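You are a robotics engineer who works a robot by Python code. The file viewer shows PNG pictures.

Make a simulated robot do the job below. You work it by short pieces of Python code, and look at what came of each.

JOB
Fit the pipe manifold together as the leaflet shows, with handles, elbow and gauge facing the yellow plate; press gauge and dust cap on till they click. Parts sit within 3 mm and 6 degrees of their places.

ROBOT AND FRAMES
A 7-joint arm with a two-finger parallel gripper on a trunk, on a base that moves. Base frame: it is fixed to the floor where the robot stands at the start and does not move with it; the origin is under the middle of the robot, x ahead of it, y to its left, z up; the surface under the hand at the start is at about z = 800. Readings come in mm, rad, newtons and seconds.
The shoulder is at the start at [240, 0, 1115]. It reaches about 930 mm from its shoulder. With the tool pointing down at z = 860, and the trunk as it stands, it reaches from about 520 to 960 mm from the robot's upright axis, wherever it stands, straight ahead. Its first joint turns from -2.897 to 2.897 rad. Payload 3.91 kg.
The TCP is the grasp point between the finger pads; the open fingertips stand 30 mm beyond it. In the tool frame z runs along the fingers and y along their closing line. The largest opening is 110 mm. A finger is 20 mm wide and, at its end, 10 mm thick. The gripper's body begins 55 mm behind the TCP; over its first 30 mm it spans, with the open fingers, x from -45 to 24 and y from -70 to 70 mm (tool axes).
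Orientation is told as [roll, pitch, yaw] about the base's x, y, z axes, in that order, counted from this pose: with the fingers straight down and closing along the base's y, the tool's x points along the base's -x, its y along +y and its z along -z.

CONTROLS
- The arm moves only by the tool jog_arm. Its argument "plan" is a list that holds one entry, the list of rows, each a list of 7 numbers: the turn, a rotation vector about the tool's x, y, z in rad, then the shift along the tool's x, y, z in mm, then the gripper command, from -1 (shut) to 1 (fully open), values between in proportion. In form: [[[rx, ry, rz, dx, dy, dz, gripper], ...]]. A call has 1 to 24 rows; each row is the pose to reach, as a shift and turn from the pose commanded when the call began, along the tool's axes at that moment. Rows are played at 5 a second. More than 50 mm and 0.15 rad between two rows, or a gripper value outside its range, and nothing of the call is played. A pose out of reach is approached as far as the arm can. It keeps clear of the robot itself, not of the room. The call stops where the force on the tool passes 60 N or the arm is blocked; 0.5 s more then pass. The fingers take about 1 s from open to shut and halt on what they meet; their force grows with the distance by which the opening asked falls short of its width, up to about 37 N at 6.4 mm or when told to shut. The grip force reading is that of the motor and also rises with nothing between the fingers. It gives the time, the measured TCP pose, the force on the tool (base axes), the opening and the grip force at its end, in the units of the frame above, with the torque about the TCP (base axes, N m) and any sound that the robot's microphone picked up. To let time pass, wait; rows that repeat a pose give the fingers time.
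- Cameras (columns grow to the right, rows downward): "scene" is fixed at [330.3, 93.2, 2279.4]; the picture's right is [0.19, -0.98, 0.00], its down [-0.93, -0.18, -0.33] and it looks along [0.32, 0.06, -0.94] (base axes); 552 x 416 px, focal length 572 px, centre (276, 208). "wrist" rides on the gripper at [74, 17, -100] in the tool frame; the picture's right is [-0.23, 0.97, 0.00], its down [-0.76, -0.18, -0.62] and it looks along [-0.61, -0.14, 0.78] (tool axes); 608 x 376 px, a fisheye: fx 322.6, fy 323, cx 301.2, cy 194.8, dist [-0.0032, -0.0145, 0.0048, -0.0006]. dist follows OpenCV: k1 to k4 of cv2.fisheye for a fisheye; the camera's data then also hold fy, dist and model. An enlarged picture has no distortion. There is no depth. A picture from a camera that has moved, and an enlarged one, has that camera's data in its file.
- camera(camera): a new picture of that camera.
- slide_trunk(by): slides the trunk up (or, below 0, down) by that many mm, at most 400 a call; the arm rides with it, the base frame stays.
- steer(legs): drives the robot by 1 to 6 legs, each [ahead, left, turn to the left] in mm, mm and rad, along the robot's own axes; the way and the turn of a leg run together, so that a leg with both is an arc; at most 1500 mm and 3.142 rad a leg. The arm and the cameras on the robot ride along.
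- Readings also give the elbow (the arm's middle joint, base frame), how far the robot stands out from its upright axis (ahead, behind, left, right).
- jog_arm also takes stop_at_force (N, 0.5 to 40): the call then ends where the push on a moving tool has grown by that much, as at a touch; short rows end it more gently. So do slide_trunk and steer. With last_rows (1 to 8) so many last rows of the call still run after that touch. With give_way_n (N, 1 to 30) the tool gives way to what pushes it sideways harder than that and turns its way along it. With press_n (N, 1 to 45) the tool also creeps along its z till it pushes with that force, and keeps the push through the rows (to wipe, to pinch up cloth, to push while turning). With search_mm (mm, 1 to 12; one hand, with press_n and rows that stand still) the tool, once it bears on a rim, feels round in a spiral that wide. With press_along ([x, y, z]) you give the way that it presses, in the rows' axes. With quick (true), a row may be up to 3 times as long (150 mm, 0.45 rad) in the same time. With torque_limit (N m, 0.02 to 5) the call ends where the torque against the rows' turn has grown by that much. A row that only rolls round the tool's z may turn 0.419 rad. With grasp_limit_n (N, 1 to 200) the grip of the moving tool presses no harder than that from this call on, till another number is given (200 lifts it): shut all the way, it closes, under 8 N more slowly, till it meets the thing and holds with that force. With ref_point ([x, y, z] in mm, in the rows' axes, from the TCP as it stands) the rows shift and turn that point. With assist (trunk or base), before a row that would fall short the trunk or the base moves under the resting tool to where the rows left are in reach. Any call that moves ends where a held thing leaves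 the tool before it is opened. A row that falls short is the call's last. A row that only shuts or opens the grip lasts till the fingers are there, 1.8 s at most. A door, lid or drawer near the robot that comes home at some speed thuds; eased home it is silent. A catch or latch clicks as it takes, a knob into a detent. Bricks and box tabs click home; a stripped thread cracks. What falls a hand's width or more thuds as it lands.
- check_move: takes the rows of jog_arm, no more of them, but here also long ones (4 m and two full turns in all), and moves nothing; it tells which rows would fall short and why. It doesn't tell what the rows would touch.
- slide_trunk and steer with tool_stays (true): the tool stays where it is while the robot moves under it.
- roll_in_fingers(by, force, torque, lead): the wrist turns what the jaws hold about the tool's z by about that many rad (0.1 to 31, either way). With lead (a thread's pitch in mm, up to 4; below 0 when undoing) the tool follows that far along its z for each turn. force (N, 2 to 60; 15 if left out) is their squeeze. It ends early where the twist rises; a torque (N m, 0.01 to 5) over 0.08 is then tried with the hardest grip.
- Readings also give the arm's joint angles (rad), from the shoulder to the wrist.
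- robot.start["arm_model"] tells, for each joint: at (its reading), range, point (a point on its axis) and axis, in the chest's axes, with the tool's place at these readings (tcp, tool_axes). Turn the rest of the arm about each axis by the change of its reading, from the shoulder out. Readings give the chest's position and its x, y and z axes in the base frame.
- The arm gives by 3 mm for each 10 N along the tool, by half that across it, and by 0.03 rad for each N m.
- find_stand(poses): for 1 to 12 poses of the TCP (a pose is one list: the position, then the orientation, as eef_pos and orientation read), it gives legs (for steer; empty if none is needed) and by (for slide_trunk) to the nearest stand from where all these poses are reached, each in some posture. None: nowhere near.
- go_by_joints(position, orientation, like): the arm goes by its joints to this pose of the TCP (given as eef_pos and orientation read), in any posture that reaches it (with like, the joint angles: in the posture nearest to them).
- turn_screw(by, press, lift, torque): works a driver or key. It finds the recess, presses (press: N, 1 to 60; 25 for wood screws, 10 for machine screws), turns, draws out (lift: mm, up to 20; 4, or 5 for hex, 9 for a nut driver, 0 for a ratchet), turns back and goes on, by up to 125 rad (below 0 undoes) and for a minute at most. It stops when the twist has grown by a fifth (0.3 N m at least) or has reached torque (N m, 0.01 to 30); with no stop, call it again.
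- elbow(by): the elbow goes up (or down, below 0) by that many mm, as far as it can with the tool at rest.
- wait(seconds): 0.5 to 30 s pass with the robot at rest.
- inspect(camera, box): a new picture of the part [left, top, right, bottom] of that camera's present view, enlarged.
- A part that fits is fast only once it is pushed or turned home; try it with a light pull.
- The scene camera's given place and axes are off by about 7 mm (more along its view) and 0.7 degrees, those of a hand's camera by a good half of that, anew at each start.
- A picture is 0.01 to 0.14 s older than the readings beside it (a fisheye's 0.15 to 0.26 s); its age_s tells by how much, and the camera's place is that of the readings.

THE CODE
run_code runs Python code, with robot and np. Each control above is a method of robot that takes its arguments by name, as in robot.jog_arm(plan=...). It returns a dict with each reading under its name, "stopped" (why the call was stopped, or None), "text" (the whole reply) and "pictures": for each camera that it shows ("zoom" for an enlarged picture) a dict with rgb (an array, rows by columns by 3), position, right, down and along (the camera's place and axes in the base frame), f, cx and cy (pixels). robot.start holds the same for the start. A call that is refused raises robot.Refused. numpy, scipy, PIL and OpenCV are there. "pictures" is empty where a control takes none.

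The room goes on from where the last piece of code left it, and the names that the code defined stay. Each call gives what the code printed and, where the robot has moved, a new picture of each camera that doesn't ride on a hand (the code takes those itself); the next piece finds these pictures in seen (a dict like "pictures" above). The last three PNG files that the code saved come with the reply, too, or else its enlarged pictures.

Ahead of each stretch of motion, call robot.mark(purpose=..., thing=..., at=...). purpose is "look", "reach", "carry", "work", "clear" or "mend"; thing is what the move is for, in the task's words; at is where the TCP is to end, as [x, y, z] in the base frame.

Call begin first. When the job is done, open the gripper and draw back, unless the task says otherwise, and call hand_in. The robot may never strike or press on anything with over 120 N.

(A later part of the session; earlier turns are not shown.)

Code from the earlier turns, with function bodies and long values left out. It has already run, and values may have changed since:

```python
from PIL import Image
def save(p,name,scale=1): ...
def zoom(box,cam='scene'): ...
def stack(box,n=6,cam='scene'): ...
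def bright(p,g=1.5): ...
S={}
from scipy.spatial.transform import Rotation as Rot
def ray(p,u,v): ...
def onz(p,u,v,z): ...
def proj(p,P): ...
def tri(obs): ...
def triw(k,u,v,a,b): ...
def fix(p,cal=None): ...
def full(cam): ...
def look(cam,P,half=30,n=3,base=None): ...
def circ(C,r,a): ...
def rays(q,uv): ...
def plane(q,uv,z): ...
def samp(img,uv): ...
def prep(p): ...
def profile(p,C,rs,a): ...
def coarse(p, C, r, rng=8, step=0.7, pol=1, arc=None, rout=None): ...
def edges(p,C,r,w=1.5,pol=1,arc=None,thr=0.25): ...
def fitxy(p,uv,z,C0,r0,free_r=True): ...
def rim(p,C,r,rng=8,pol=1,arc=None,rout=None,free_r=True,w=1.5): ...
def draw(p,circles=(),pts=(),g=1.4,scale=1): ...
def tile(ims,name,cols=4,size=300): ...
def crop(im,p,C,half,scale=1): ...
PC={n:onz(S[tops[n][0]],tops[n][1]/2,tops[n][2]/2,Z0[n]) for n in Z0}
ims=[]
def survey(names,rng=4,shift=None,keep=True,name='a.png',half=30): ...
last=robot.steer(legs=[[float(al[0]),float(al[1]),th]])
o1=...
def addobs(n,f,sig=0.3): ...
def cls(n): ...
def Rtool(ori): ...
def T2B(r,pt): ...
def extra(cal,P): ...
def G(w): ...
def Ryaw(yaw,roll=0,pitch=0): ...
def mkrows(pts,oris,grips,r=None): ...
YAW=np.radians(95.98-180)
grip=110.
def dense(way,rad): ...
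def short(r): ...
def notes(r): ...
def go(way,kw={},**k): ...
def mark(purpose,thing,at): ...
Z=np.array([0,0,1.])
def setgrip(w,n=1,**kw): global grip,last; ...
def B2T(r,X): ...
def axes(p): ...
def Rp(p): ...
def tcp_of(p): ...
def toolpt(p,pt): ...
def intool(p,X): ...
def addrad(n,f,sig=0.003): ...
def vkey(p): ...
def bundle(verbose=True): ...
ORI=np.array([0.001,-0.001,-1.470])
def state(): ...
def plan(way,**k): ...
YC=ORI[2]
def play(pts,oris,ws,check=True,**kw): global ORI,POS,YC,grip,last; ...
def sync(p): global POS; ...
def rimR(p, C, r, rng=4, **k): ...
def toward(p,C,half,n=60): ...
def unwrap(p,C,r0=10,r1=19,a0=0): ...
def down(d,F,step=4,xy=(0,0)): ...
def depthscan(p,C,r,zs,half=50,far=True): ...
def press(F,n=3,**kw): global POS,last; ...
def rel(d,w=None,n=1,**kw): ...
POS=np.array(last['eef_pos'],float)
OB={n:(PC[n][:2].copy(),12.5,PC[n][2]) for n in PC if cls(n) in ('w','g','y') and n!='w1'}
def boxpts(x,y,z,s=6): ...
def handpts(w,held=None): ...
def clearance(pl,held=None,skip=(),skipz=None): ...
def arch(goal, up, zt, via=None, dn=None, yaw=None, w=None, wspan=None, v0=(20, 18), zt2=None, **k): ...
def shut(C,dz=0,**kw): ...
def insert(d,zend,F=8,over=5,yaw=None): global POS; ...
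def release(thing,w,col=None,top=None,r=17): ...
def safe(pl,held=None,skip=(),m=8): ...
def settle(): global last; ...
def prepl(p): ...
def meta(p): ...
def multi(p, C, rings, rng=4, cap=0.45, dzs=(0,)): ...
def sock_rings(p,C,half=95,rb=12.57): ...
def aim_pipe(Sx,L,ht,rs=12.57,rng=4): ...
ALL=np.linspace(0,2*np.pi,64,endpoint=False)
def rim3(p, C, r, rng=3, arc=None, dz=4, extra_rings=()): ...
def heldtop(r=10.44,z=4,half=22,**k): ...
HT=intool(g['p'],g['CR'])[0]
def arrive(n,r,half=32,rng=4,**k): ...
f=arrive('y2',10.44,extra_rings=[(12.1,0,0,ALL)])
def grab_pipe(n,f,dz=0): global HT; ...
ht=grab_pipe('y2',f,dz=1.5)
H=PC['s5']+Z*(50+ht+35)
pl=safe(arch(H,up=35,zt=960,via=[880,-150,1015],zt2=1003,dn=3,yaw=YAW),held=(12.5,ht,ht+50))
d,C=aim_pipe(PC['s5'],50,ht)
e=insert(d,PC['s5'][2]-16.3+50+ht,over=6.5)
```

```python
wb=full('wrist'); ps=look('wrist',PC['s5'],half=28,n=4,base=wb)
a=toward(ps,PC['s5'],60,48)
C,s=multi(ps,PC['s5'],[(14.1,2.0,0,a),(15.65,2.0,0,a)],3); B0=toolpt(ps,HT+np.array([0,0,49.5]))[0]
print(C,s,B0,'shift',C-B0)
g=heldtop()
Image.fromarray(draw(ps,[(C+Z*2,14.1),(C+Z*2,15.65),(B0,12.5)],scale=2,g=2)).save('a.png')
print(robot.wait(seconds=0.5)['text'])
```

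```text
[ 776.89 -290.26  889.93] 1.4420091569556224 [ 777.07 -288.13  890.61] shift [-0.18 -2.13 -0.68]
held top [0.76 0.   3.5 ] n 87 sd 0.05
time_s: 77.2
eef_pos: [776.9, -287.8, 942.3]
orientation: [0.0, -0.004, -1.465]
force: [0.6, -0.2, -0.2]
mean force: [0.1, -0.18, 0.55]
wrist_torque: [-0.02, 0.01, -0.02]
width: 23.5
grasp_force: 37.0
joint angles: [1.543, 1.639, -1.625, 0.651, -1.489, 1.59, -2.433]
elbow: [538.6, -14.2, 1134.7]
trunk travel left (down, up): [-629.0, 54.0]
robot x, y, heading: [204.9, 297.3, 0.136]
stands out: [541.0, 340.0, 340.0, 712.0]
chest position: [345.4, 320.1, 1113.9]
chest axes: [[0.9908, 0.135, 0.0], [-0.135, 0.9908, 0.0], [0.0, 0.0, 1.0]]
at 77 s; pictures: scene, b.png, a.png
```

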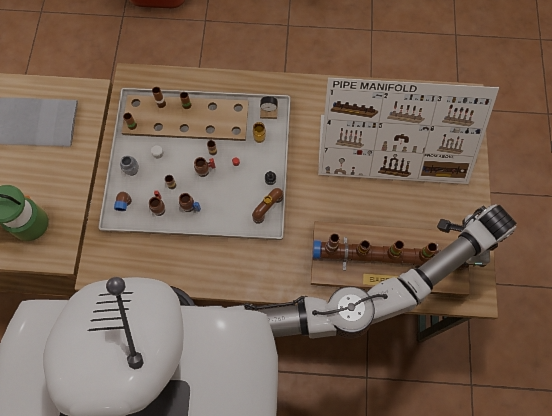

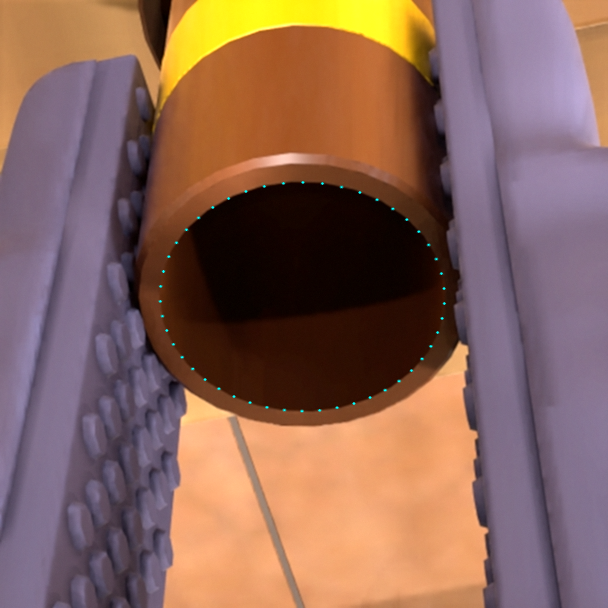

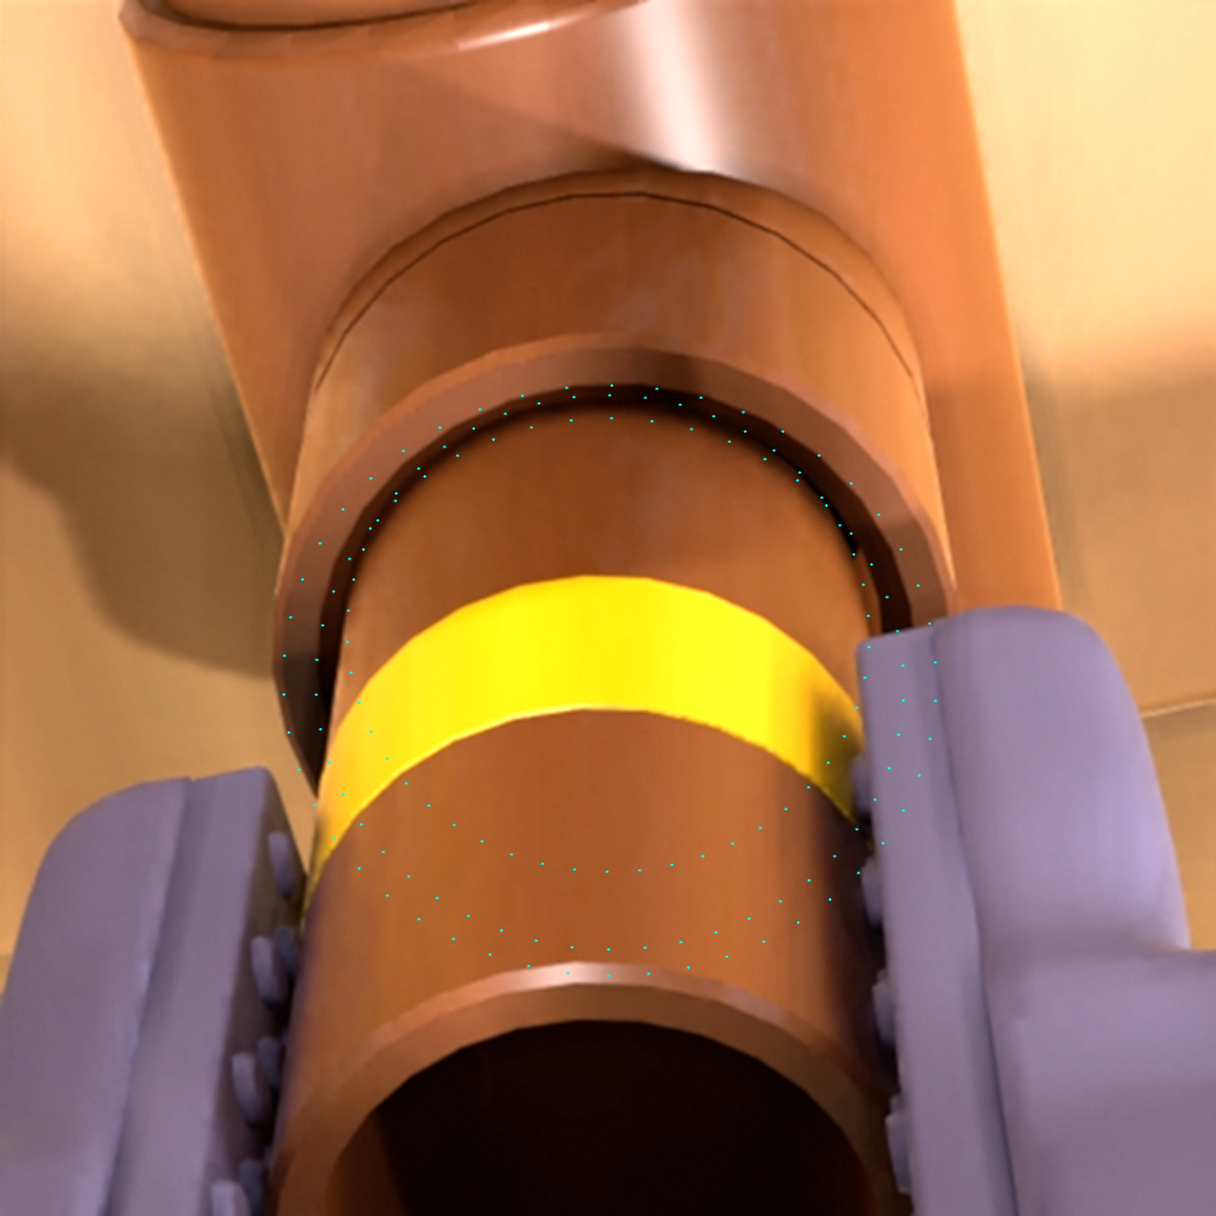

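```python
a=toward(ps,PC['s5'],80,48)
C,s=multi(ps,PC['s5'],[(14.1,2.0,1,a)],2); f=rim(ps,C+Z*2,14.1,rng=0,arc=a,w=0.4); print(C,s,f['C'],f['r'],f['n'])
HT=intool(g['p'],g['CR'])[0]; B0=toolpt(ps,HT+np.array([0,0,49.5]))[0]
fb=rim(ps,B0,12.5,rng=0,pol=-1,arc=toward(ps,B0,70),w=0.7,free_r=False); print(B0,fb['C'],fb['n'])
Image.fromarray(draw(ps,[(f['C'],f['r']),(fb['C'],12.5)],scale=2,g=2.5)).save('a.png')
```

```text
[ 777.41 -288.66  889.93] 0.9870472398272874 [ 777.4  -288.83  891.93] 14.229609186091242 48
[ 777.06 -288.29  890.46] [ 777.04 -288.88  890.46] 58
at 77 s; pictures: a.png
```

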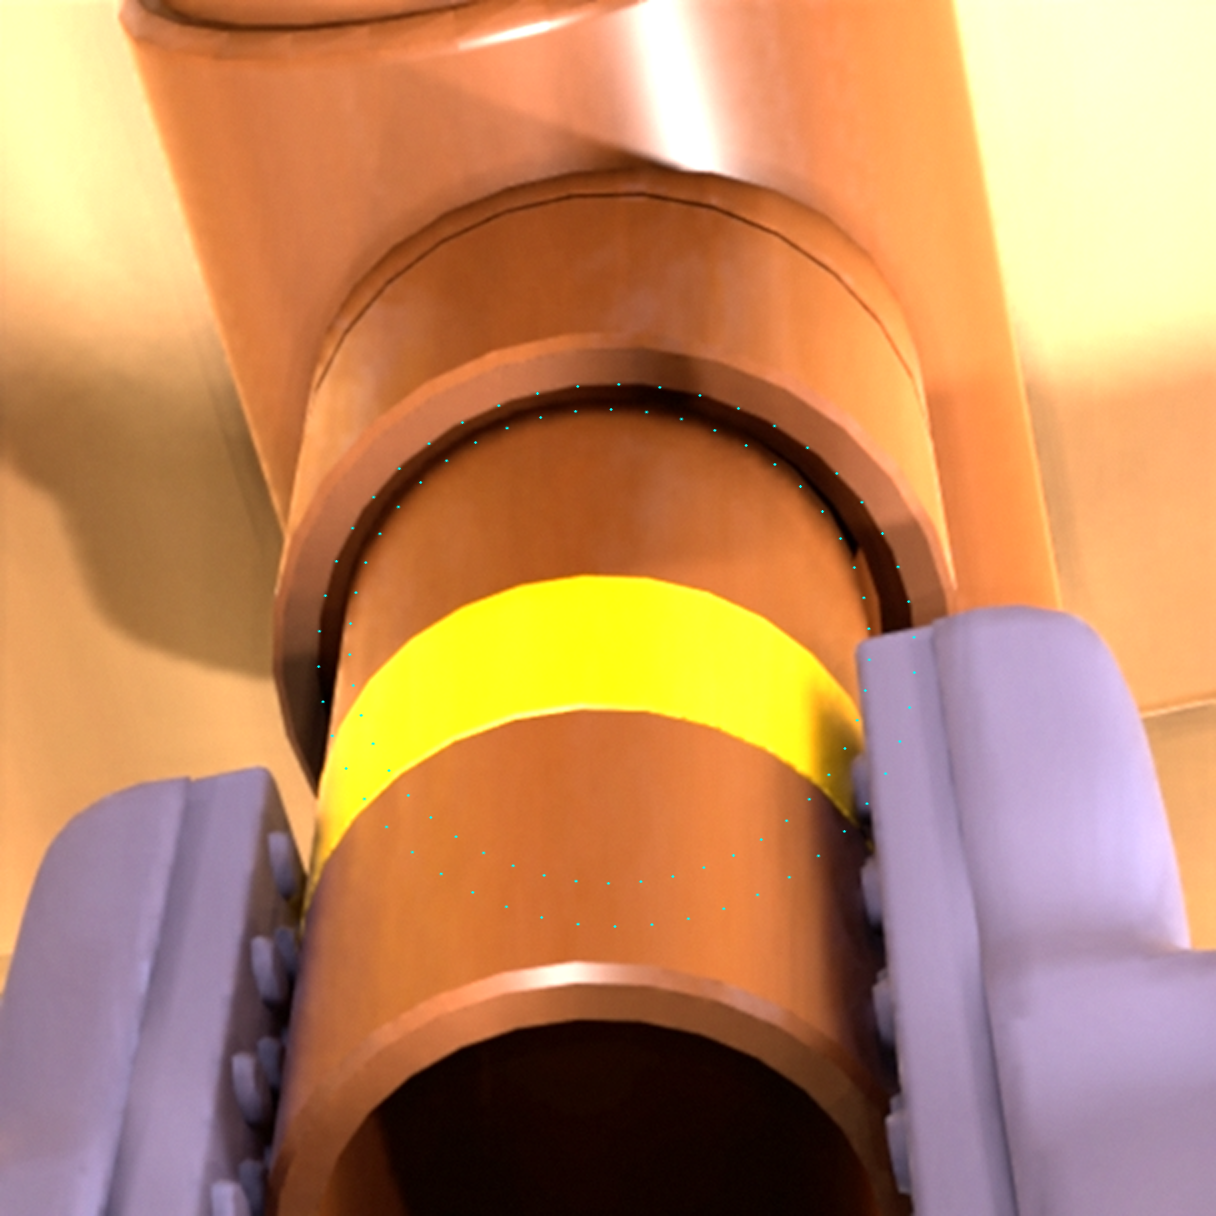

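```python
mark('work','yellow-banded pipe',np.r_[POS[:2],927])
def push(d,zend,F=12,over=7,step=3.5):
    global POS
    a=POS.copy(); D=a[2]-zend+over; n=int(np.ceil(D/step))
    pts=[a+np.array([d[0],d[1],0.5])]+[a+np.array([d[0],d[1],-D*(i+1)/n]) for i in range(n)]
    play(pts,[ORI]*(n+1),[grip]*(n+1),stop_at_force=F)
    T=tcp_of(full('wrist')); z=(T[2]+last['eef_pos'][2])/2
    POS=np.r_[pts[-1][:2],z]; print('seat z %.1f, expected %.1f, diff %.1f'%(z,zend,z-zend)); return z-zend
e=push([0.45,-0.25],927.0)
p=look('wrist',PC['s5']+Z*20,half=45,n=2); save(bright(p,1.5),'a.png',1)
```

```text
8 rows t79.6 pos [777.4, -288.4, 927.3] ori [0.0, -0.004, -1.465] F [-0.2, -1.1, 3.6] T [-0.06, 0.03, 0.03] w 23.5 gf 37.5 elbow [538.4, -17.2, 1126.0] q [ 1.54  1.62 -1.63  0.65 -1.5   1.57 -2.43] trunk 54.0 STOPPED stopped in row 8: the force on the tool changed by as much as was asked; the commanded pose now lies on the row's line, as far along as the tool got err [0.89 0.27 7.3 ] ["stopped in row 8: the force on the tool changed by as much as was asked; the commanded pose now lies on the row's line, as far along as the tool got"]
seat z 926.7, expected 927.0, diff -0.3
at 80 s; pictures: scene, a.png
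```

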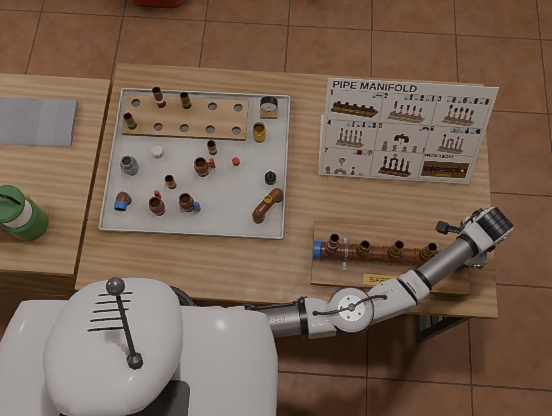

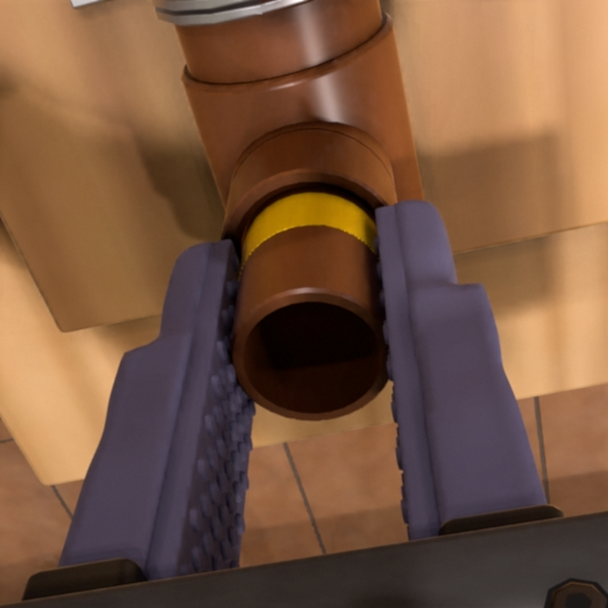

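```python
release('yellow-banded pipe',50,'c5',924)
for n in ('redA','redB','blue','union','brass'): print(n,PC[n])
ims=[]
for n in ('redB','union','brass'):
    p=o1[n]['p']; f=rim3(p,PC[n],12.65,rng=3); C=f['Cz']
    print(n,'near-side steps',depthscan(p,C,16.2,np.arange(-40,0,0.1),40,far=False))
    ims.append(draw(p,[(C,12.65),(C+Z*2,15.7),(C-Z*12,16.2)],g=1.3))
tile(ims,'a.png',3,450)
ims=[]
for n in ('redA','blue','union','brass'):
    p=look('scene',PC[n]-Z*30,half=60,n=3); C=PC[n]
    ims.append(crop(draw(p,[(C,12.65),(np.r_[C[:2],804],16.2)],g=1.3,scale=2),p,C-Z*30,50,2))
tile(ims,'b.png',2,550)
```

```text
grip t80.3 pos [776.7, -288.7, 925.0] ori [0.0, -0.004, -1.465] F [0.2, 0.8, 0.5] T [-0.01, -0.04, 0.0] w 49.7 gf 0.0 elbow [533.8, -16.3, 1127.6] q [ 1.54  1.62 -1.63  0.65 -1.5   1.57 -2.43] trunk 54.0  ['mean force: [-0.13, -0.47, 0.88]', "joints allow a turn about the tool's z of: [5.411, -0.524]"]
redA [782.13 506.81 868.23]
redB [916.14 415.08 868.23]
blue [807.26 431.   868.23]
union [884.44 612.29 868.3 ]
brass [1048.41  278.51  869.71]
redB near-side steps [(-16.9, 1.05), (-15.4, 0.53), (-18.4, 0.13)]
union near-side steps [(-16.7, 0.65), (-21.1, 0.57), (-24.9, 0.33)]
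brass near-side steps [(-17.6, 3.11), (-16.2, 2.23), (-21.4, 2.04)]
at 80 s; pictures: scene, a.png, b.png
```

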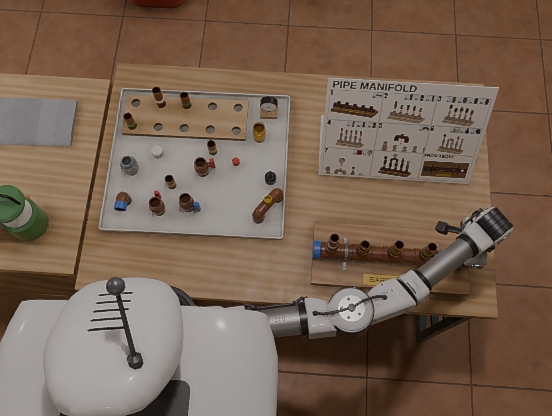

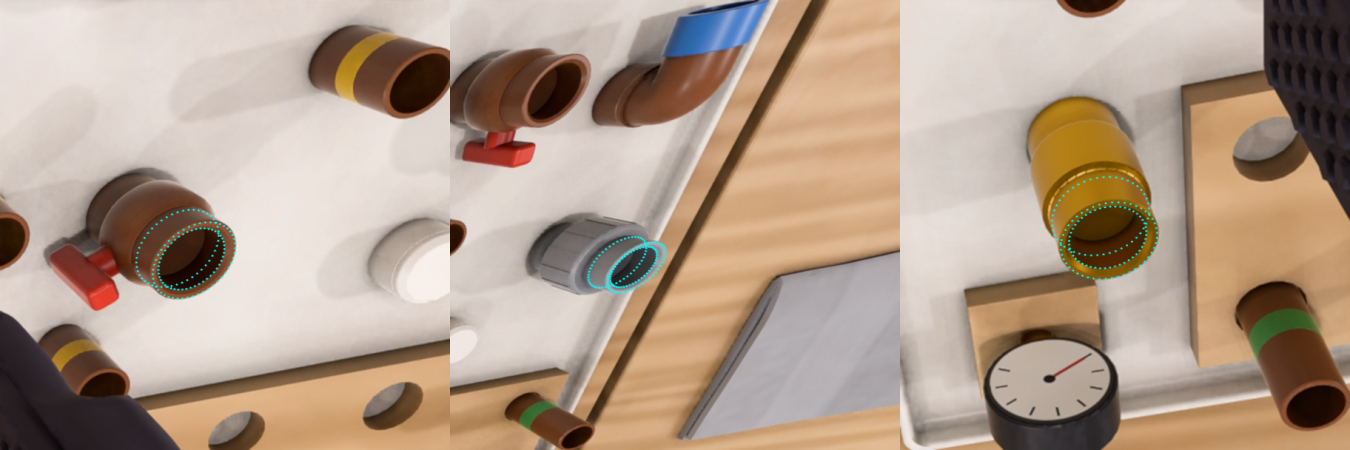

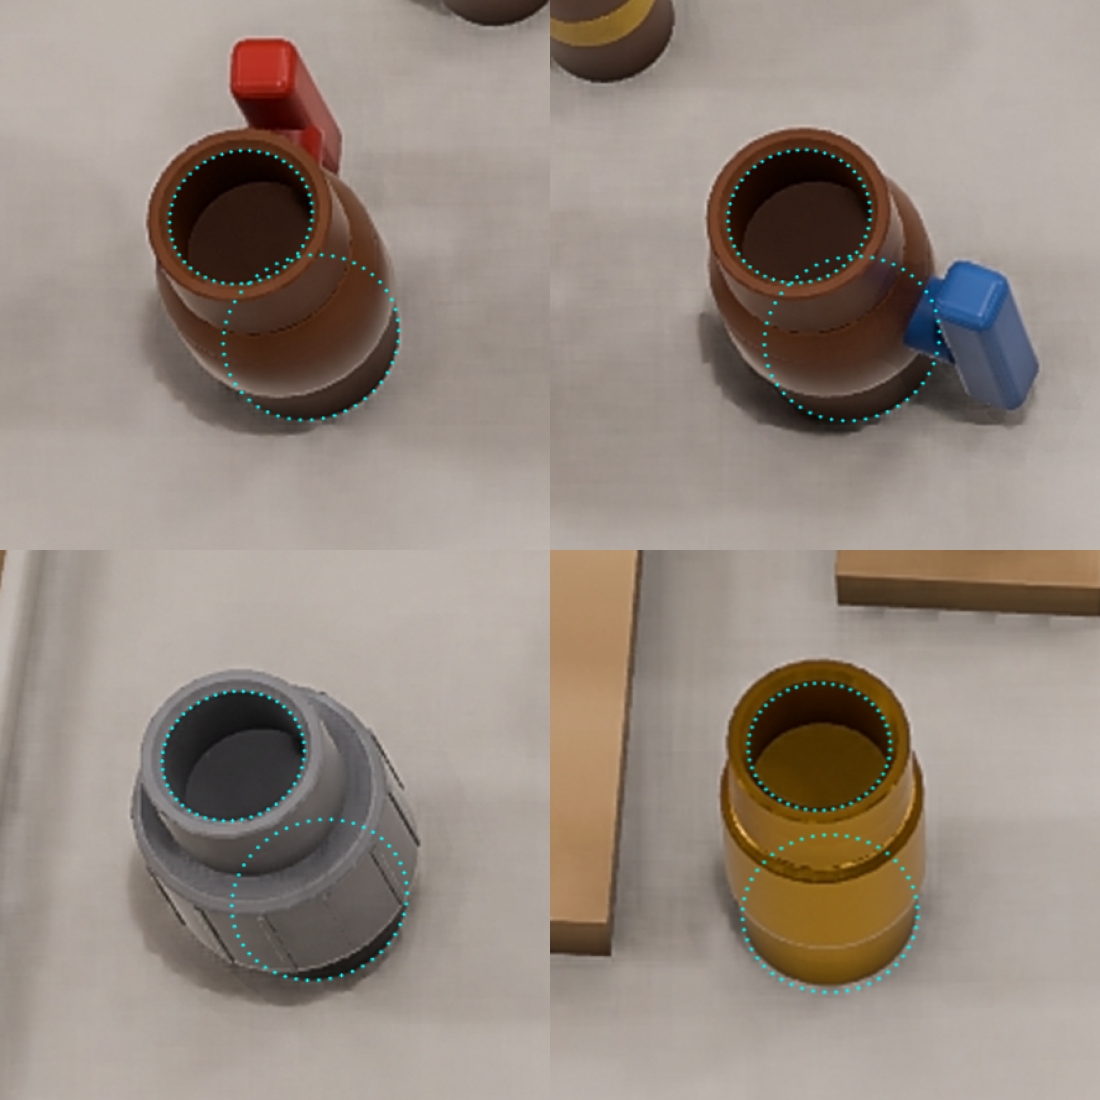

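```python
def resync():
    global POS,ORI,YC
    wb=full('wrist'); POS=(tcp_of(wb)+np.array(last['eef_pos']))/2
    o=(Rot.from_matrix(Rp(wb)@np.diag([-1.,1,-1])).as_euler('xyz')); o2=np.array(last['orientation'],float)
    for v in (o,o2): v[2]+=2*np.pi*np.round((YC-v[2])/(2*np.pi))
    ORI=(o+o2)/2; YC=ORI[2]; print('resync',POS,np.round(ORI,4))
resync()
YA=np.radians(10.4)
pl=safe(arch(np.r_[PC['redA'][:2],885.5],up=34,zt=1005,via=[810,60,1025],zt2=965,dn=28,yaw=YA,w=52),skip=('c5','redA'))
mark('reach','valve with red handle',np.r_[PC['redA'][:2],885.5]); play(*pl); settle()
f=arrive('redA',12.6,half=50,extra_rings=[(14.15,2,0,ALL)])
Image.fromarray(draw(f['p'],[(f['C'],f['r'])],scale=2,g=1.5)).save('c.png')
```

```text
resync [ 777.24 -288.6   925.27] [ 0.   -0.   -1.46]
23 rows; clearance [('blue', 13), ('c5', 20), ('elbow', 23), ('redAh', 27)]
23 rows t85.3 pos [783.0, 506.4, 887.6] ori [0.002, 0.002, 0.175] F [-0.5, -0.7, -0.6] T [0.01, -0.01, 0.0] w 51.7 gf 0.1 elbow [755.0, 152.5, 1161.7] q [ 0.76  1.72 -1.71  2.23 -1.54  1.37 -1.73] trunk 54.0  err [ 0.87 -0.41  2.1 ] []
redA byz [ 1.86  1.26 18.96] byR [ 2.36  1.38 18.15] n 90 sd 0.04 vs map [-1.11  1.36  0.82]
at 86 s; pictures: scene, c.png
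```

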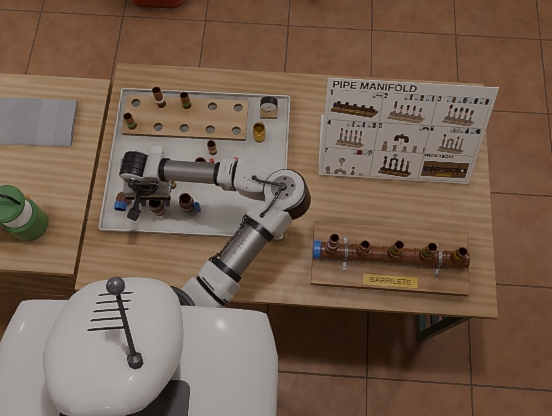

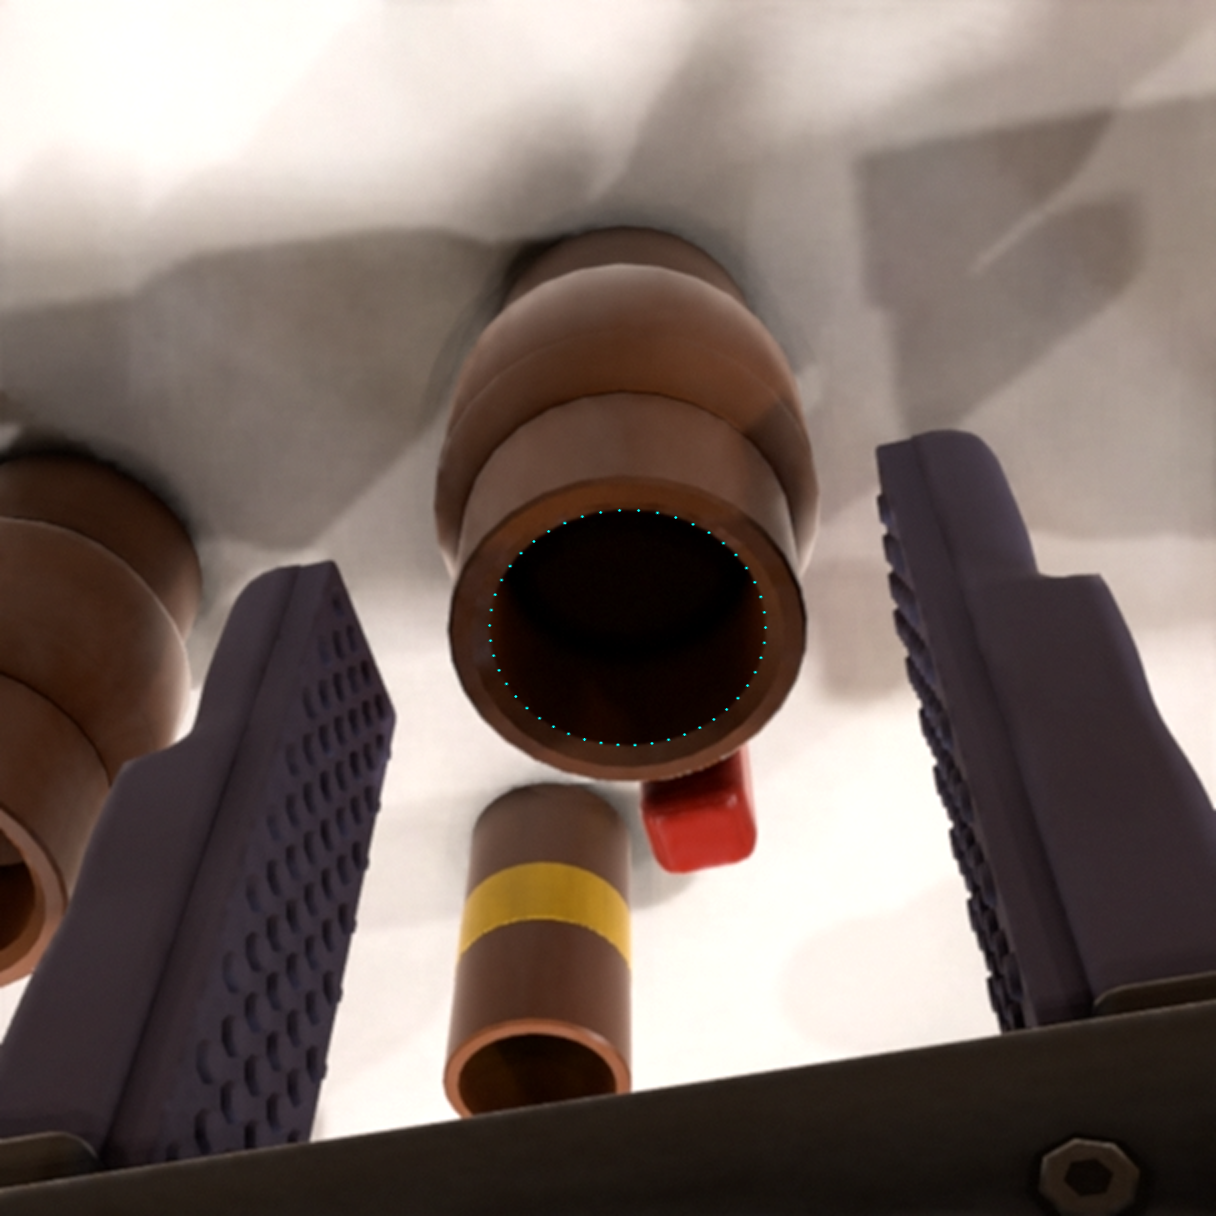

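```python
q=dict(fix(f['p'])); q['position']=q['position']-(f['CR']-PC['redA'])
X,e=tri([(q,702/2,829/2),(fix(S['C']),535/2,528/2)]); d=X-PC['redA']; print(X,e,np.degrees(np.arctan2(d[1],d[0])),np.hypot(*d[:2]))
HZ=d[2]
def handle(p,C,col='red',show='b.png'):
    # bearing of the handle's top seen beyond the collar; C is the bore edge centre in this picture
    q=fix(p); a0=np.arctan2(*(Rp(p)@[-1,0,0])[1::-1]); u=np.array([np.cos(a0),np.sin(a0),0]); v=np.array([-u[1],u[0],0])
    ii=np.arange(20,46,0.1); jj=np.arange(-18,18,0.1)
    P_=C+Z*HZ+ii[:,None,None]*u+jj[None,:,None]*v
    im=samp(np.asarray(p['rgb'],float),proj(q,P_.reshape(-1,3)).reshape(len(ii),len(jj),2))
    m=(im[...,0]>2.6*im[...,1]+5) if col=='red' else (im[...,2]>1.45*im[...,0]+3)
    rows=(ii>29.5)&(ii<35); c=np.array([jj[r].mean() for r in m[rows] if r.sum()>60]); wd=np.mean([r.sum()*.1 for r in m[rows]])
    az=a0+np.arctan2(np.median(c),32.3); vis=np.clip(im*1.6,0,255).astype(np.uint8); vis[m&~np.roll(m,1,1)|~m&np.roll(m,1,1)]=(0,255,0)
    Image.fromarray(vis).save(show); print('handle bearing %.1f deg, vs tool %.1f, width %.1f'%(np.degrees(az),np.degrees(az-a0),wd)); return az-a0
handle(f['p'],f['CR'])
def grab_fit(n,f,zt=16.7):
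    global HT
    shut(f['CR'],dz=zt-intool(f['p'],f['CR'])[0,2]); wb=full('wrist'); T=tcp_of(wb)
    p=look('wrist',T-Z*zt,half=40,n=3,base=wb); g=rim3(p,T-Z*zt,12.6,rng=2,extra_rings=[(14.15,2,0,ALL)]); HT=intool(p,g['CR'])[0]
    print('held',HT,g['n'],'sd %.2f'%g['sd']); Image.fromarray(draw(p,[(g['C'],g['r'])],scale=1.5,g=2)).save('c.png')
    OB.pop(n,None); OB.pop(n+'h',None); assert 28<last['width']<34 and g['n']>60; return g
g=grab_fit('redA',f); dh=handle(g['p'],g['CR'])
```

```text
[815.19 513.41 856.88] [0.2422941948046571, 0.2422941948049016] 11.281038417911903 33.70764572116486
handle bearing 10.6 deg, vs tool 0.6, width 10.5
3 rows t86.9 pos [781.7, 508.1, 886.6] ori [0.006, 0.001, 0.179] F [-0.2, -0.4, -0.6] T [0.03, 0.02, 0.01] w 31.7 gf 36.9 elbow [755.0, 152.9, 1160.4] q [ 0.76  1.72 -1.71  2.23 -1.54  1.37 -1.72] trunk 54.0  err [ 0.68 -0.07  0.86] ['mean force: [0.23, 0.03, -0.06]']
held [ 0.16  0.2  16.56] 89 sd 0.05
handle bearing 10.8 deg, vs tool 0.3, width 10.4
at 87 s; pictures: scene, c.png, b.png
```

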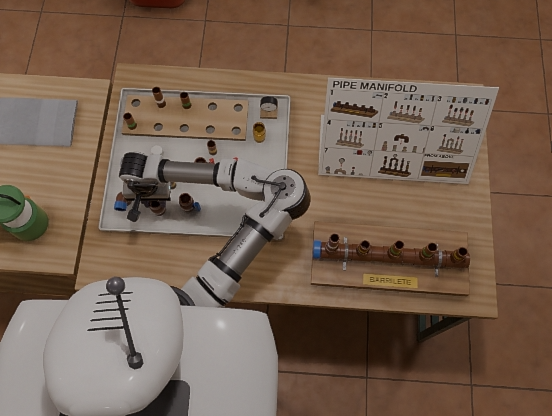

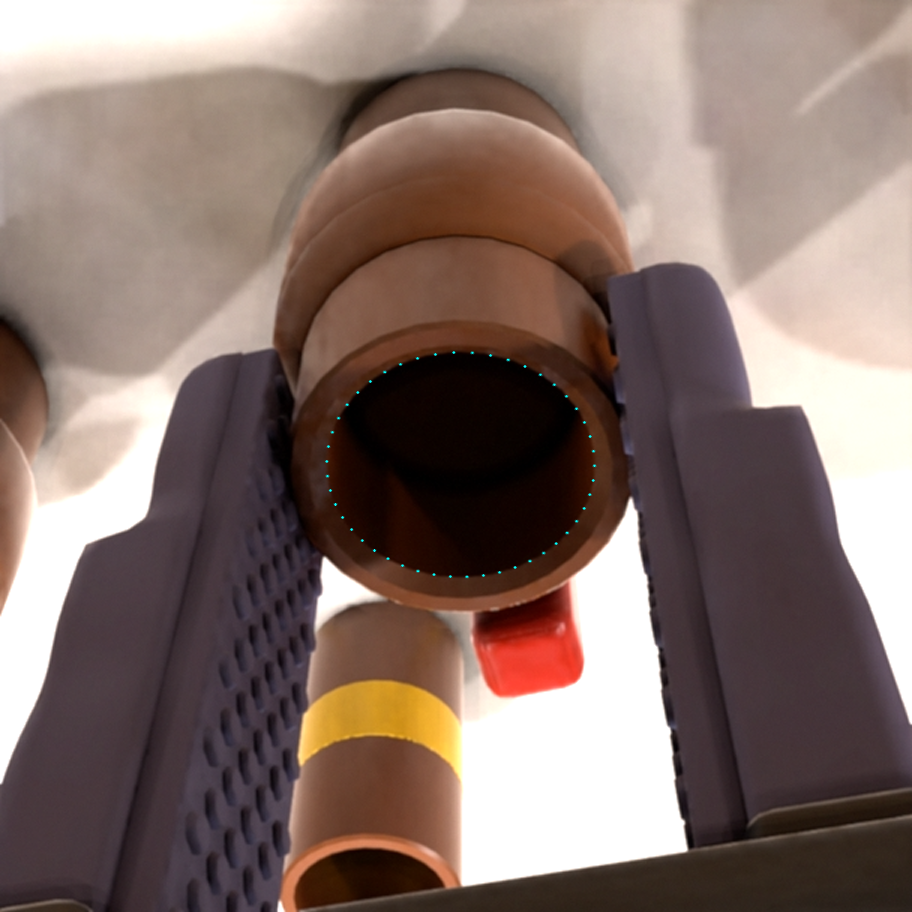

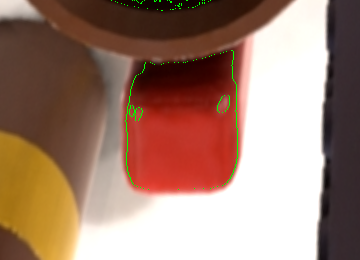

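```python
YF=YAW-np.pi/2
TOPZ={1:963.7,2:923.7,3:943.7,4:943.7,5:923.7}
def col(i): return np.r_[PC['s%d'%i][:2],TOPZ[i]]
def aim_fit(X,L=64,ro=16.1,ch=0.6,rng=4):
    # held fitting's lower end against the pipe's top rim; L: from the held bore edge to the lower face
    wb=full('wrist'); sync(wb)
    ps=look('wrist',X+Z*12,half=34,n=3,base=wb)
    a=toward(ps,X,80,48); C,s=multi(ps,X,[(10.42,0,1,a),(12.2,0,0,a)],rng)
    fs=rim(ps,C,10.42,rng=0,arc=a,free_r=False,w=0.5); f2=rim(ps,C,10.42,rng=0,arc=a,w=0.5)
    B0=toolpt(ps,HT+np.array([0,0,L-ch]))[0]
    B,sb_=multi(ps,B0,[(ro,0,0,toward(ps,B0,60,48))],1.5)
    d=(fs['C']-B)[:2]
    print('end',intool(ps,B)[0],'pred',HT[:2],'| pipe top',C,'score %.2f'%s,'edge',fs['C'][:2],fs['n'],'r %.2f'%f2['r'],'| shift',d,'gap %.1f'%(B[2]-X[2]))
    Image.fromarray(draw(ps,[(fs['C'],10.42),(fs['C'],12.5),(B,ro)],scale=1.5,g=2)).save('a.png')
    return d,fs['C']
resync()
mark('carry','valve with red handle',col(1)+Z*(46+HT[2]))
go([POS+Z*55],yaw=ORI[2]-0.3,span=(12,0),vmax=25,acc=16)
H=col(1)+Z*(64+HT[2]+44)
pl=plan([np.array([790,400,1090]),H+Z*14,H],yaw=YF-dh,rad=[120,(90,13)],span=(0,14))
safe(pl,held=(38,HT[2],HT[2]+64)); play(*pl); settle()
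d,C=aim_fit(col(1))
```

```text
resync [781.51 508.68 886.48] [0.   0.   0.18]
4 rows t88.1 pos [781.4, 508.4, 941.6] ori [-0.004, -0.004, -0.121] F [-0.6, 0.5, 0.7] T [-0.01, 0.0, 0.02] w 31.7 gf 37.3 elbow [749.8, 150.2, 1193.4] q [ 0.78  1.8  -1.59  2.23 -1.4   1.42 -1.45] trunk 54.0  err [-0.11 -0.28  0.12] []
23 rows; clearance [('blue', 14), ('elbow', 26), ('y4', 31), ('c1', 48)]
23 rows t93.2 pos [739.9, 28.1, 1090.2] ori [0.003, 0.001, -3.046] F [0.5, -0.8, -0.7] T [0.01, 0.01, 0.03] w 31.7 gf 36.8 elbow [382.9, -0.3, 1240.7] q [ 1.99  1.9  -1.3   1.96 -1.16  1.68  0.08] trunk 54.0  err [-2.51 -1.43  1.94] []
end [ 0.44 -0.25 79.96] pred [0.16 0.2 ] | pipe top [740.51  30.09 963.7 ] score 1.46 edge [740.71  30.18] 48 r 10.36 | shift [0.16 1.61] gap 45.4
at 94 s; pictures: scene, a.png
```

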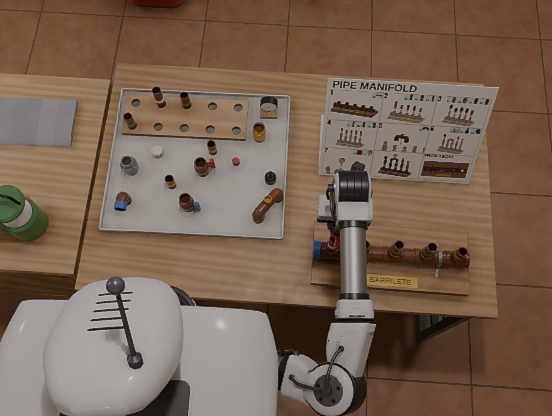

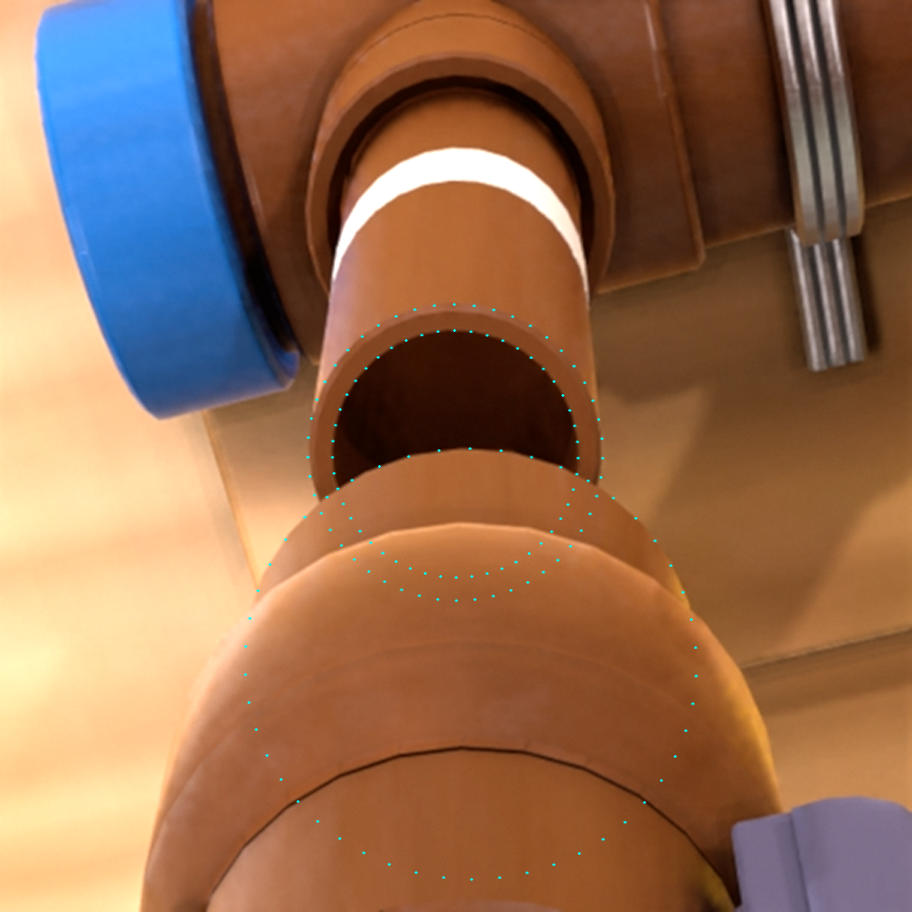

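```python
e=insert(d+np.array([0.12,0]),TOPZ[1]+46+HT[2],F=10,over=7)
p=look('wrist',col(1)+Z*20,half=55,n=2); save(bright(p,1.5),'a.png',1.3)
```

```text
14 rows t97.2 pos [739.6, 30.9, 1027.4] ori [0.003, 0.001, -3.046] F [-0.8, -1.1, 2.3] T [-0.1, 0.01, 0.03] w 31.7 gf 36.9 elbow [381.1, -9.0, 1213.9] q [ 1.99  1.83 -1.41  2.03 -1.26  1.59  0.11] trunk 53.0 STOPPED stopped in row 14: the force on the tool changed by as much as was asked; the commanded pose now lies on the row's line, as far along as the tool got err [-0.7   0.98  8.14] ["stopped in row 14: the force on the tool changed by as much as was asked; the commanded pose now lies on the row's line, as far along as the tool got"]
seat z 1027.2, expected 1026.3, diff 0.9
at 97 s; pictures: scene, a.png
```

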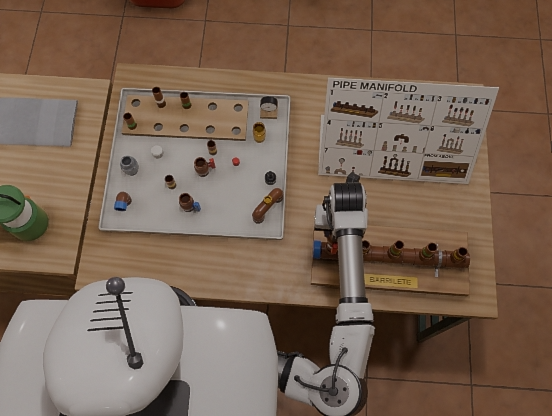

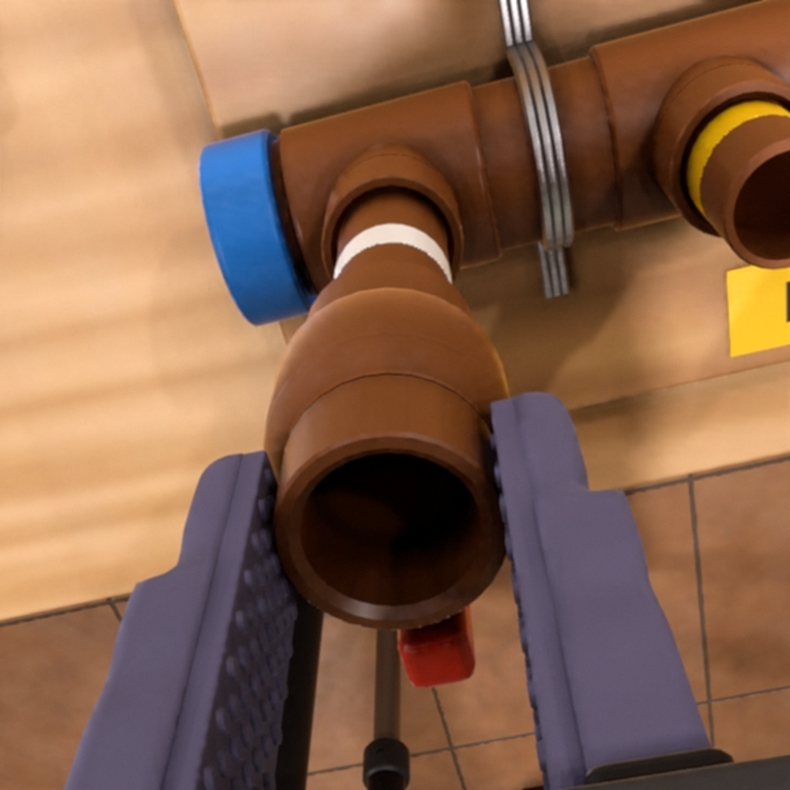

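```python
def placed(i,z,r=12.6,colr=None):
    wb=full('wrist'); X=np.r_[PC['s%d'%i][:2],z]; p=look('wrist',X,half=45,n=2,base=wb)
    f=rim3(p,X,r,rng=4,extra_rings=[(14.15,2,0,ALL)] if r>12 else [(12.1,0,0,ALL)]); print('placed',f['CR'],'vs axis',f['CR']-X,f['n'])
    if colr: handle(p,f['CR'],colr)
    return f
release('valve with red handle',52,'c1',1012,r=21); TOPZ[1]+=46
HD=np.array([np.cos(YF),np.sin(YF)]); OB['h1']=(PC['s1'][:2]+32*HD,8,1000)
placed(1,TOPZ[1],colr='red')
resync()
pl=safe(arch(np.r_[PC['blue'][:2],885],up=24,zt=1075,zt2=960,dn=28,yaw=np.radians(-99.2),w=52),skip=('c1','blue'))
mark('reach','valve with blue handle',np.r_[PC['blue'][:2],885]); play(*pl); settle()
f=arrive('blue',12.6,half=50,extra_rings=[(14.15,2,0,ALL)]); handle(f['p'],f['CR'],'blue')
```

```text
grip t98.0 pos [741.6, 31.5, 1026.2] ori [0.003, 0.001, -3.046] F [0.6, -0.4, -0.8] T [-0.02, 0.02, 0.01] w 52.1 gf 0.0 elbow [382.7, -9.1, 1210.1] q [ 1.99  1.83 -1.41  2.04 -1.27  1.59  0.11] trunk 53.0  ['mean force: [0.21, -0.11, 1.2]', "joints allow a turn about the tool's z of: [0.873, -3.142]"]
placed [ 740.23   29.94 1010.17] vs axis [-2.18  0.41  0.47] 87
handle bearing -173.9 deg, vs tool 0.4, width 11.1
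resync [ 740.76   30.83 1026.02] [ 0.    0.   -3.04]
15 rows; clearance [('c1', 14), ('h1', 23), ('blue', 26), ('blueh', 27)]
15 rows t101.5 pos [808.6, 431.1, 886.0] ori [0.0, 0.003, -1.73] F [-1.2, -0.3, -0.3] T [0.03, -0.02, 0.03] w 52.1 gf 0.2 elbow [704.6, 90.0, 1168.8] q [ 0.98  1.74 -1.72  2.25 -1.53  1.35 -0.02] trunk 53.0  err [1.34 0.1  1.  ] []
blue byz [ 0.32 -1.64 17.73] byR [ 1.04 -1.44 16.59] n 85 sd 0.06 vs map [-0.14  0.7   1.14]
handle bearing -100.7 deg, vs tool -1.6, width 11.5
at 102 s; pictures: scene, c.png, b.png
```

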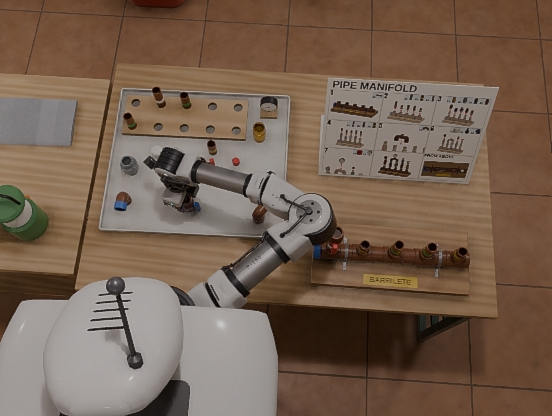

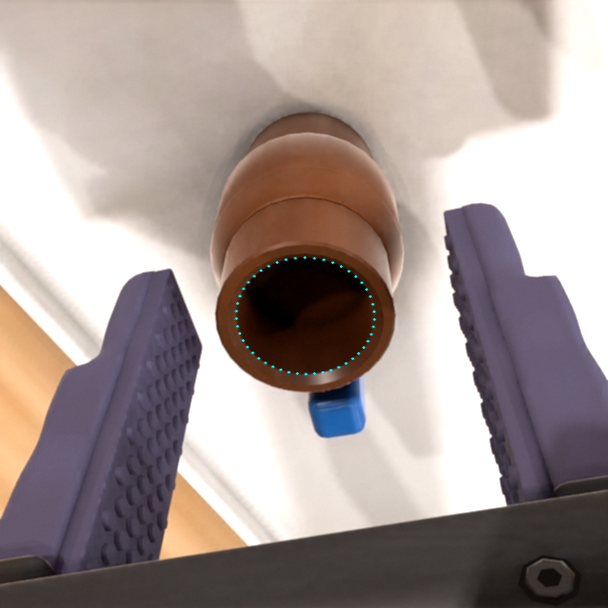

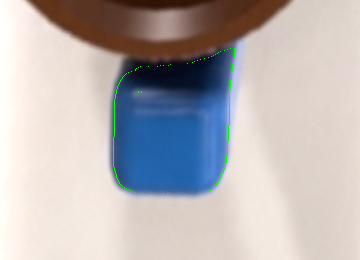

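```python
g=grab_fit('blue',f); dh=handle(g['p'],g['CR'],'blue'); resync()
H=col(2)+Z*(64+HT[2]+43)
pl=safe(arch(H,up=25,zt=985,via=[865,10,1075],zt2=H[2]+16,dn=3,yaw=YF-dh),held=(21,HT[2],HT[2]+64,[0,-18]))
mark('carry','valve with blue handle',col(2)+Z*(46+HT[2])); play(*pl); settle()
d,C=aim_fit(col(2),ro=16.22)
```

```text
3 rows t103.1 pos [807.7, 430.7, 885.5] ori [-0.001, 0.006, -1.728] F [-0.1, -0.1, 0.3] T [0.01, 0.02, -0.03] w 31.7 gf 36.8 elbow [711.1, 92.0, 1170.9] q [ 0.98  1.74 -1.72  2.25 -1.53  1.35 -0.02] trunk 53.0  err [ 0.58 -1.   -0.57] ['mean force: [-0.04, 0.34, 0.03]']
held [-0.05  0.15 16.61] 88 sd 0.10
handle bearing -100.8 deg, vs tool -1.9, width 11.3
resync [807.17 431.09 886.16] [-0.    0.01 -1.73]
17 rows; clearance [('c1', 27), ('bridge', 41), ('c2', 42), ('y4', 46)]
17 rows t106.9 pos [748.4, -47.4, 1049.7] ori [0.008, -0.003, -3.006] F [-0.5, 0.0, -1.3] T [-0.01, -0.01, 0.01] w 31.7 gf 37.2 elbow [390.7, -8.7, 1220.2] q [ 1.97  1.85 -1.43  1.79 -1.28  1.64 -0.14] trunk 53.0  err [-2.72  2.41  2.39] []
end [-0.05 -0.28 80.01] pred [-0.05  0.15] | pipe top [749.28 -49.43 923.7 ] score 1.52 edge [749.51 -49.49] 48 r 10.40 | shift [ 1.61 -0.99] gap 46.1
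at 107 s; pictures: scene, c.png, b.png, a.png
```

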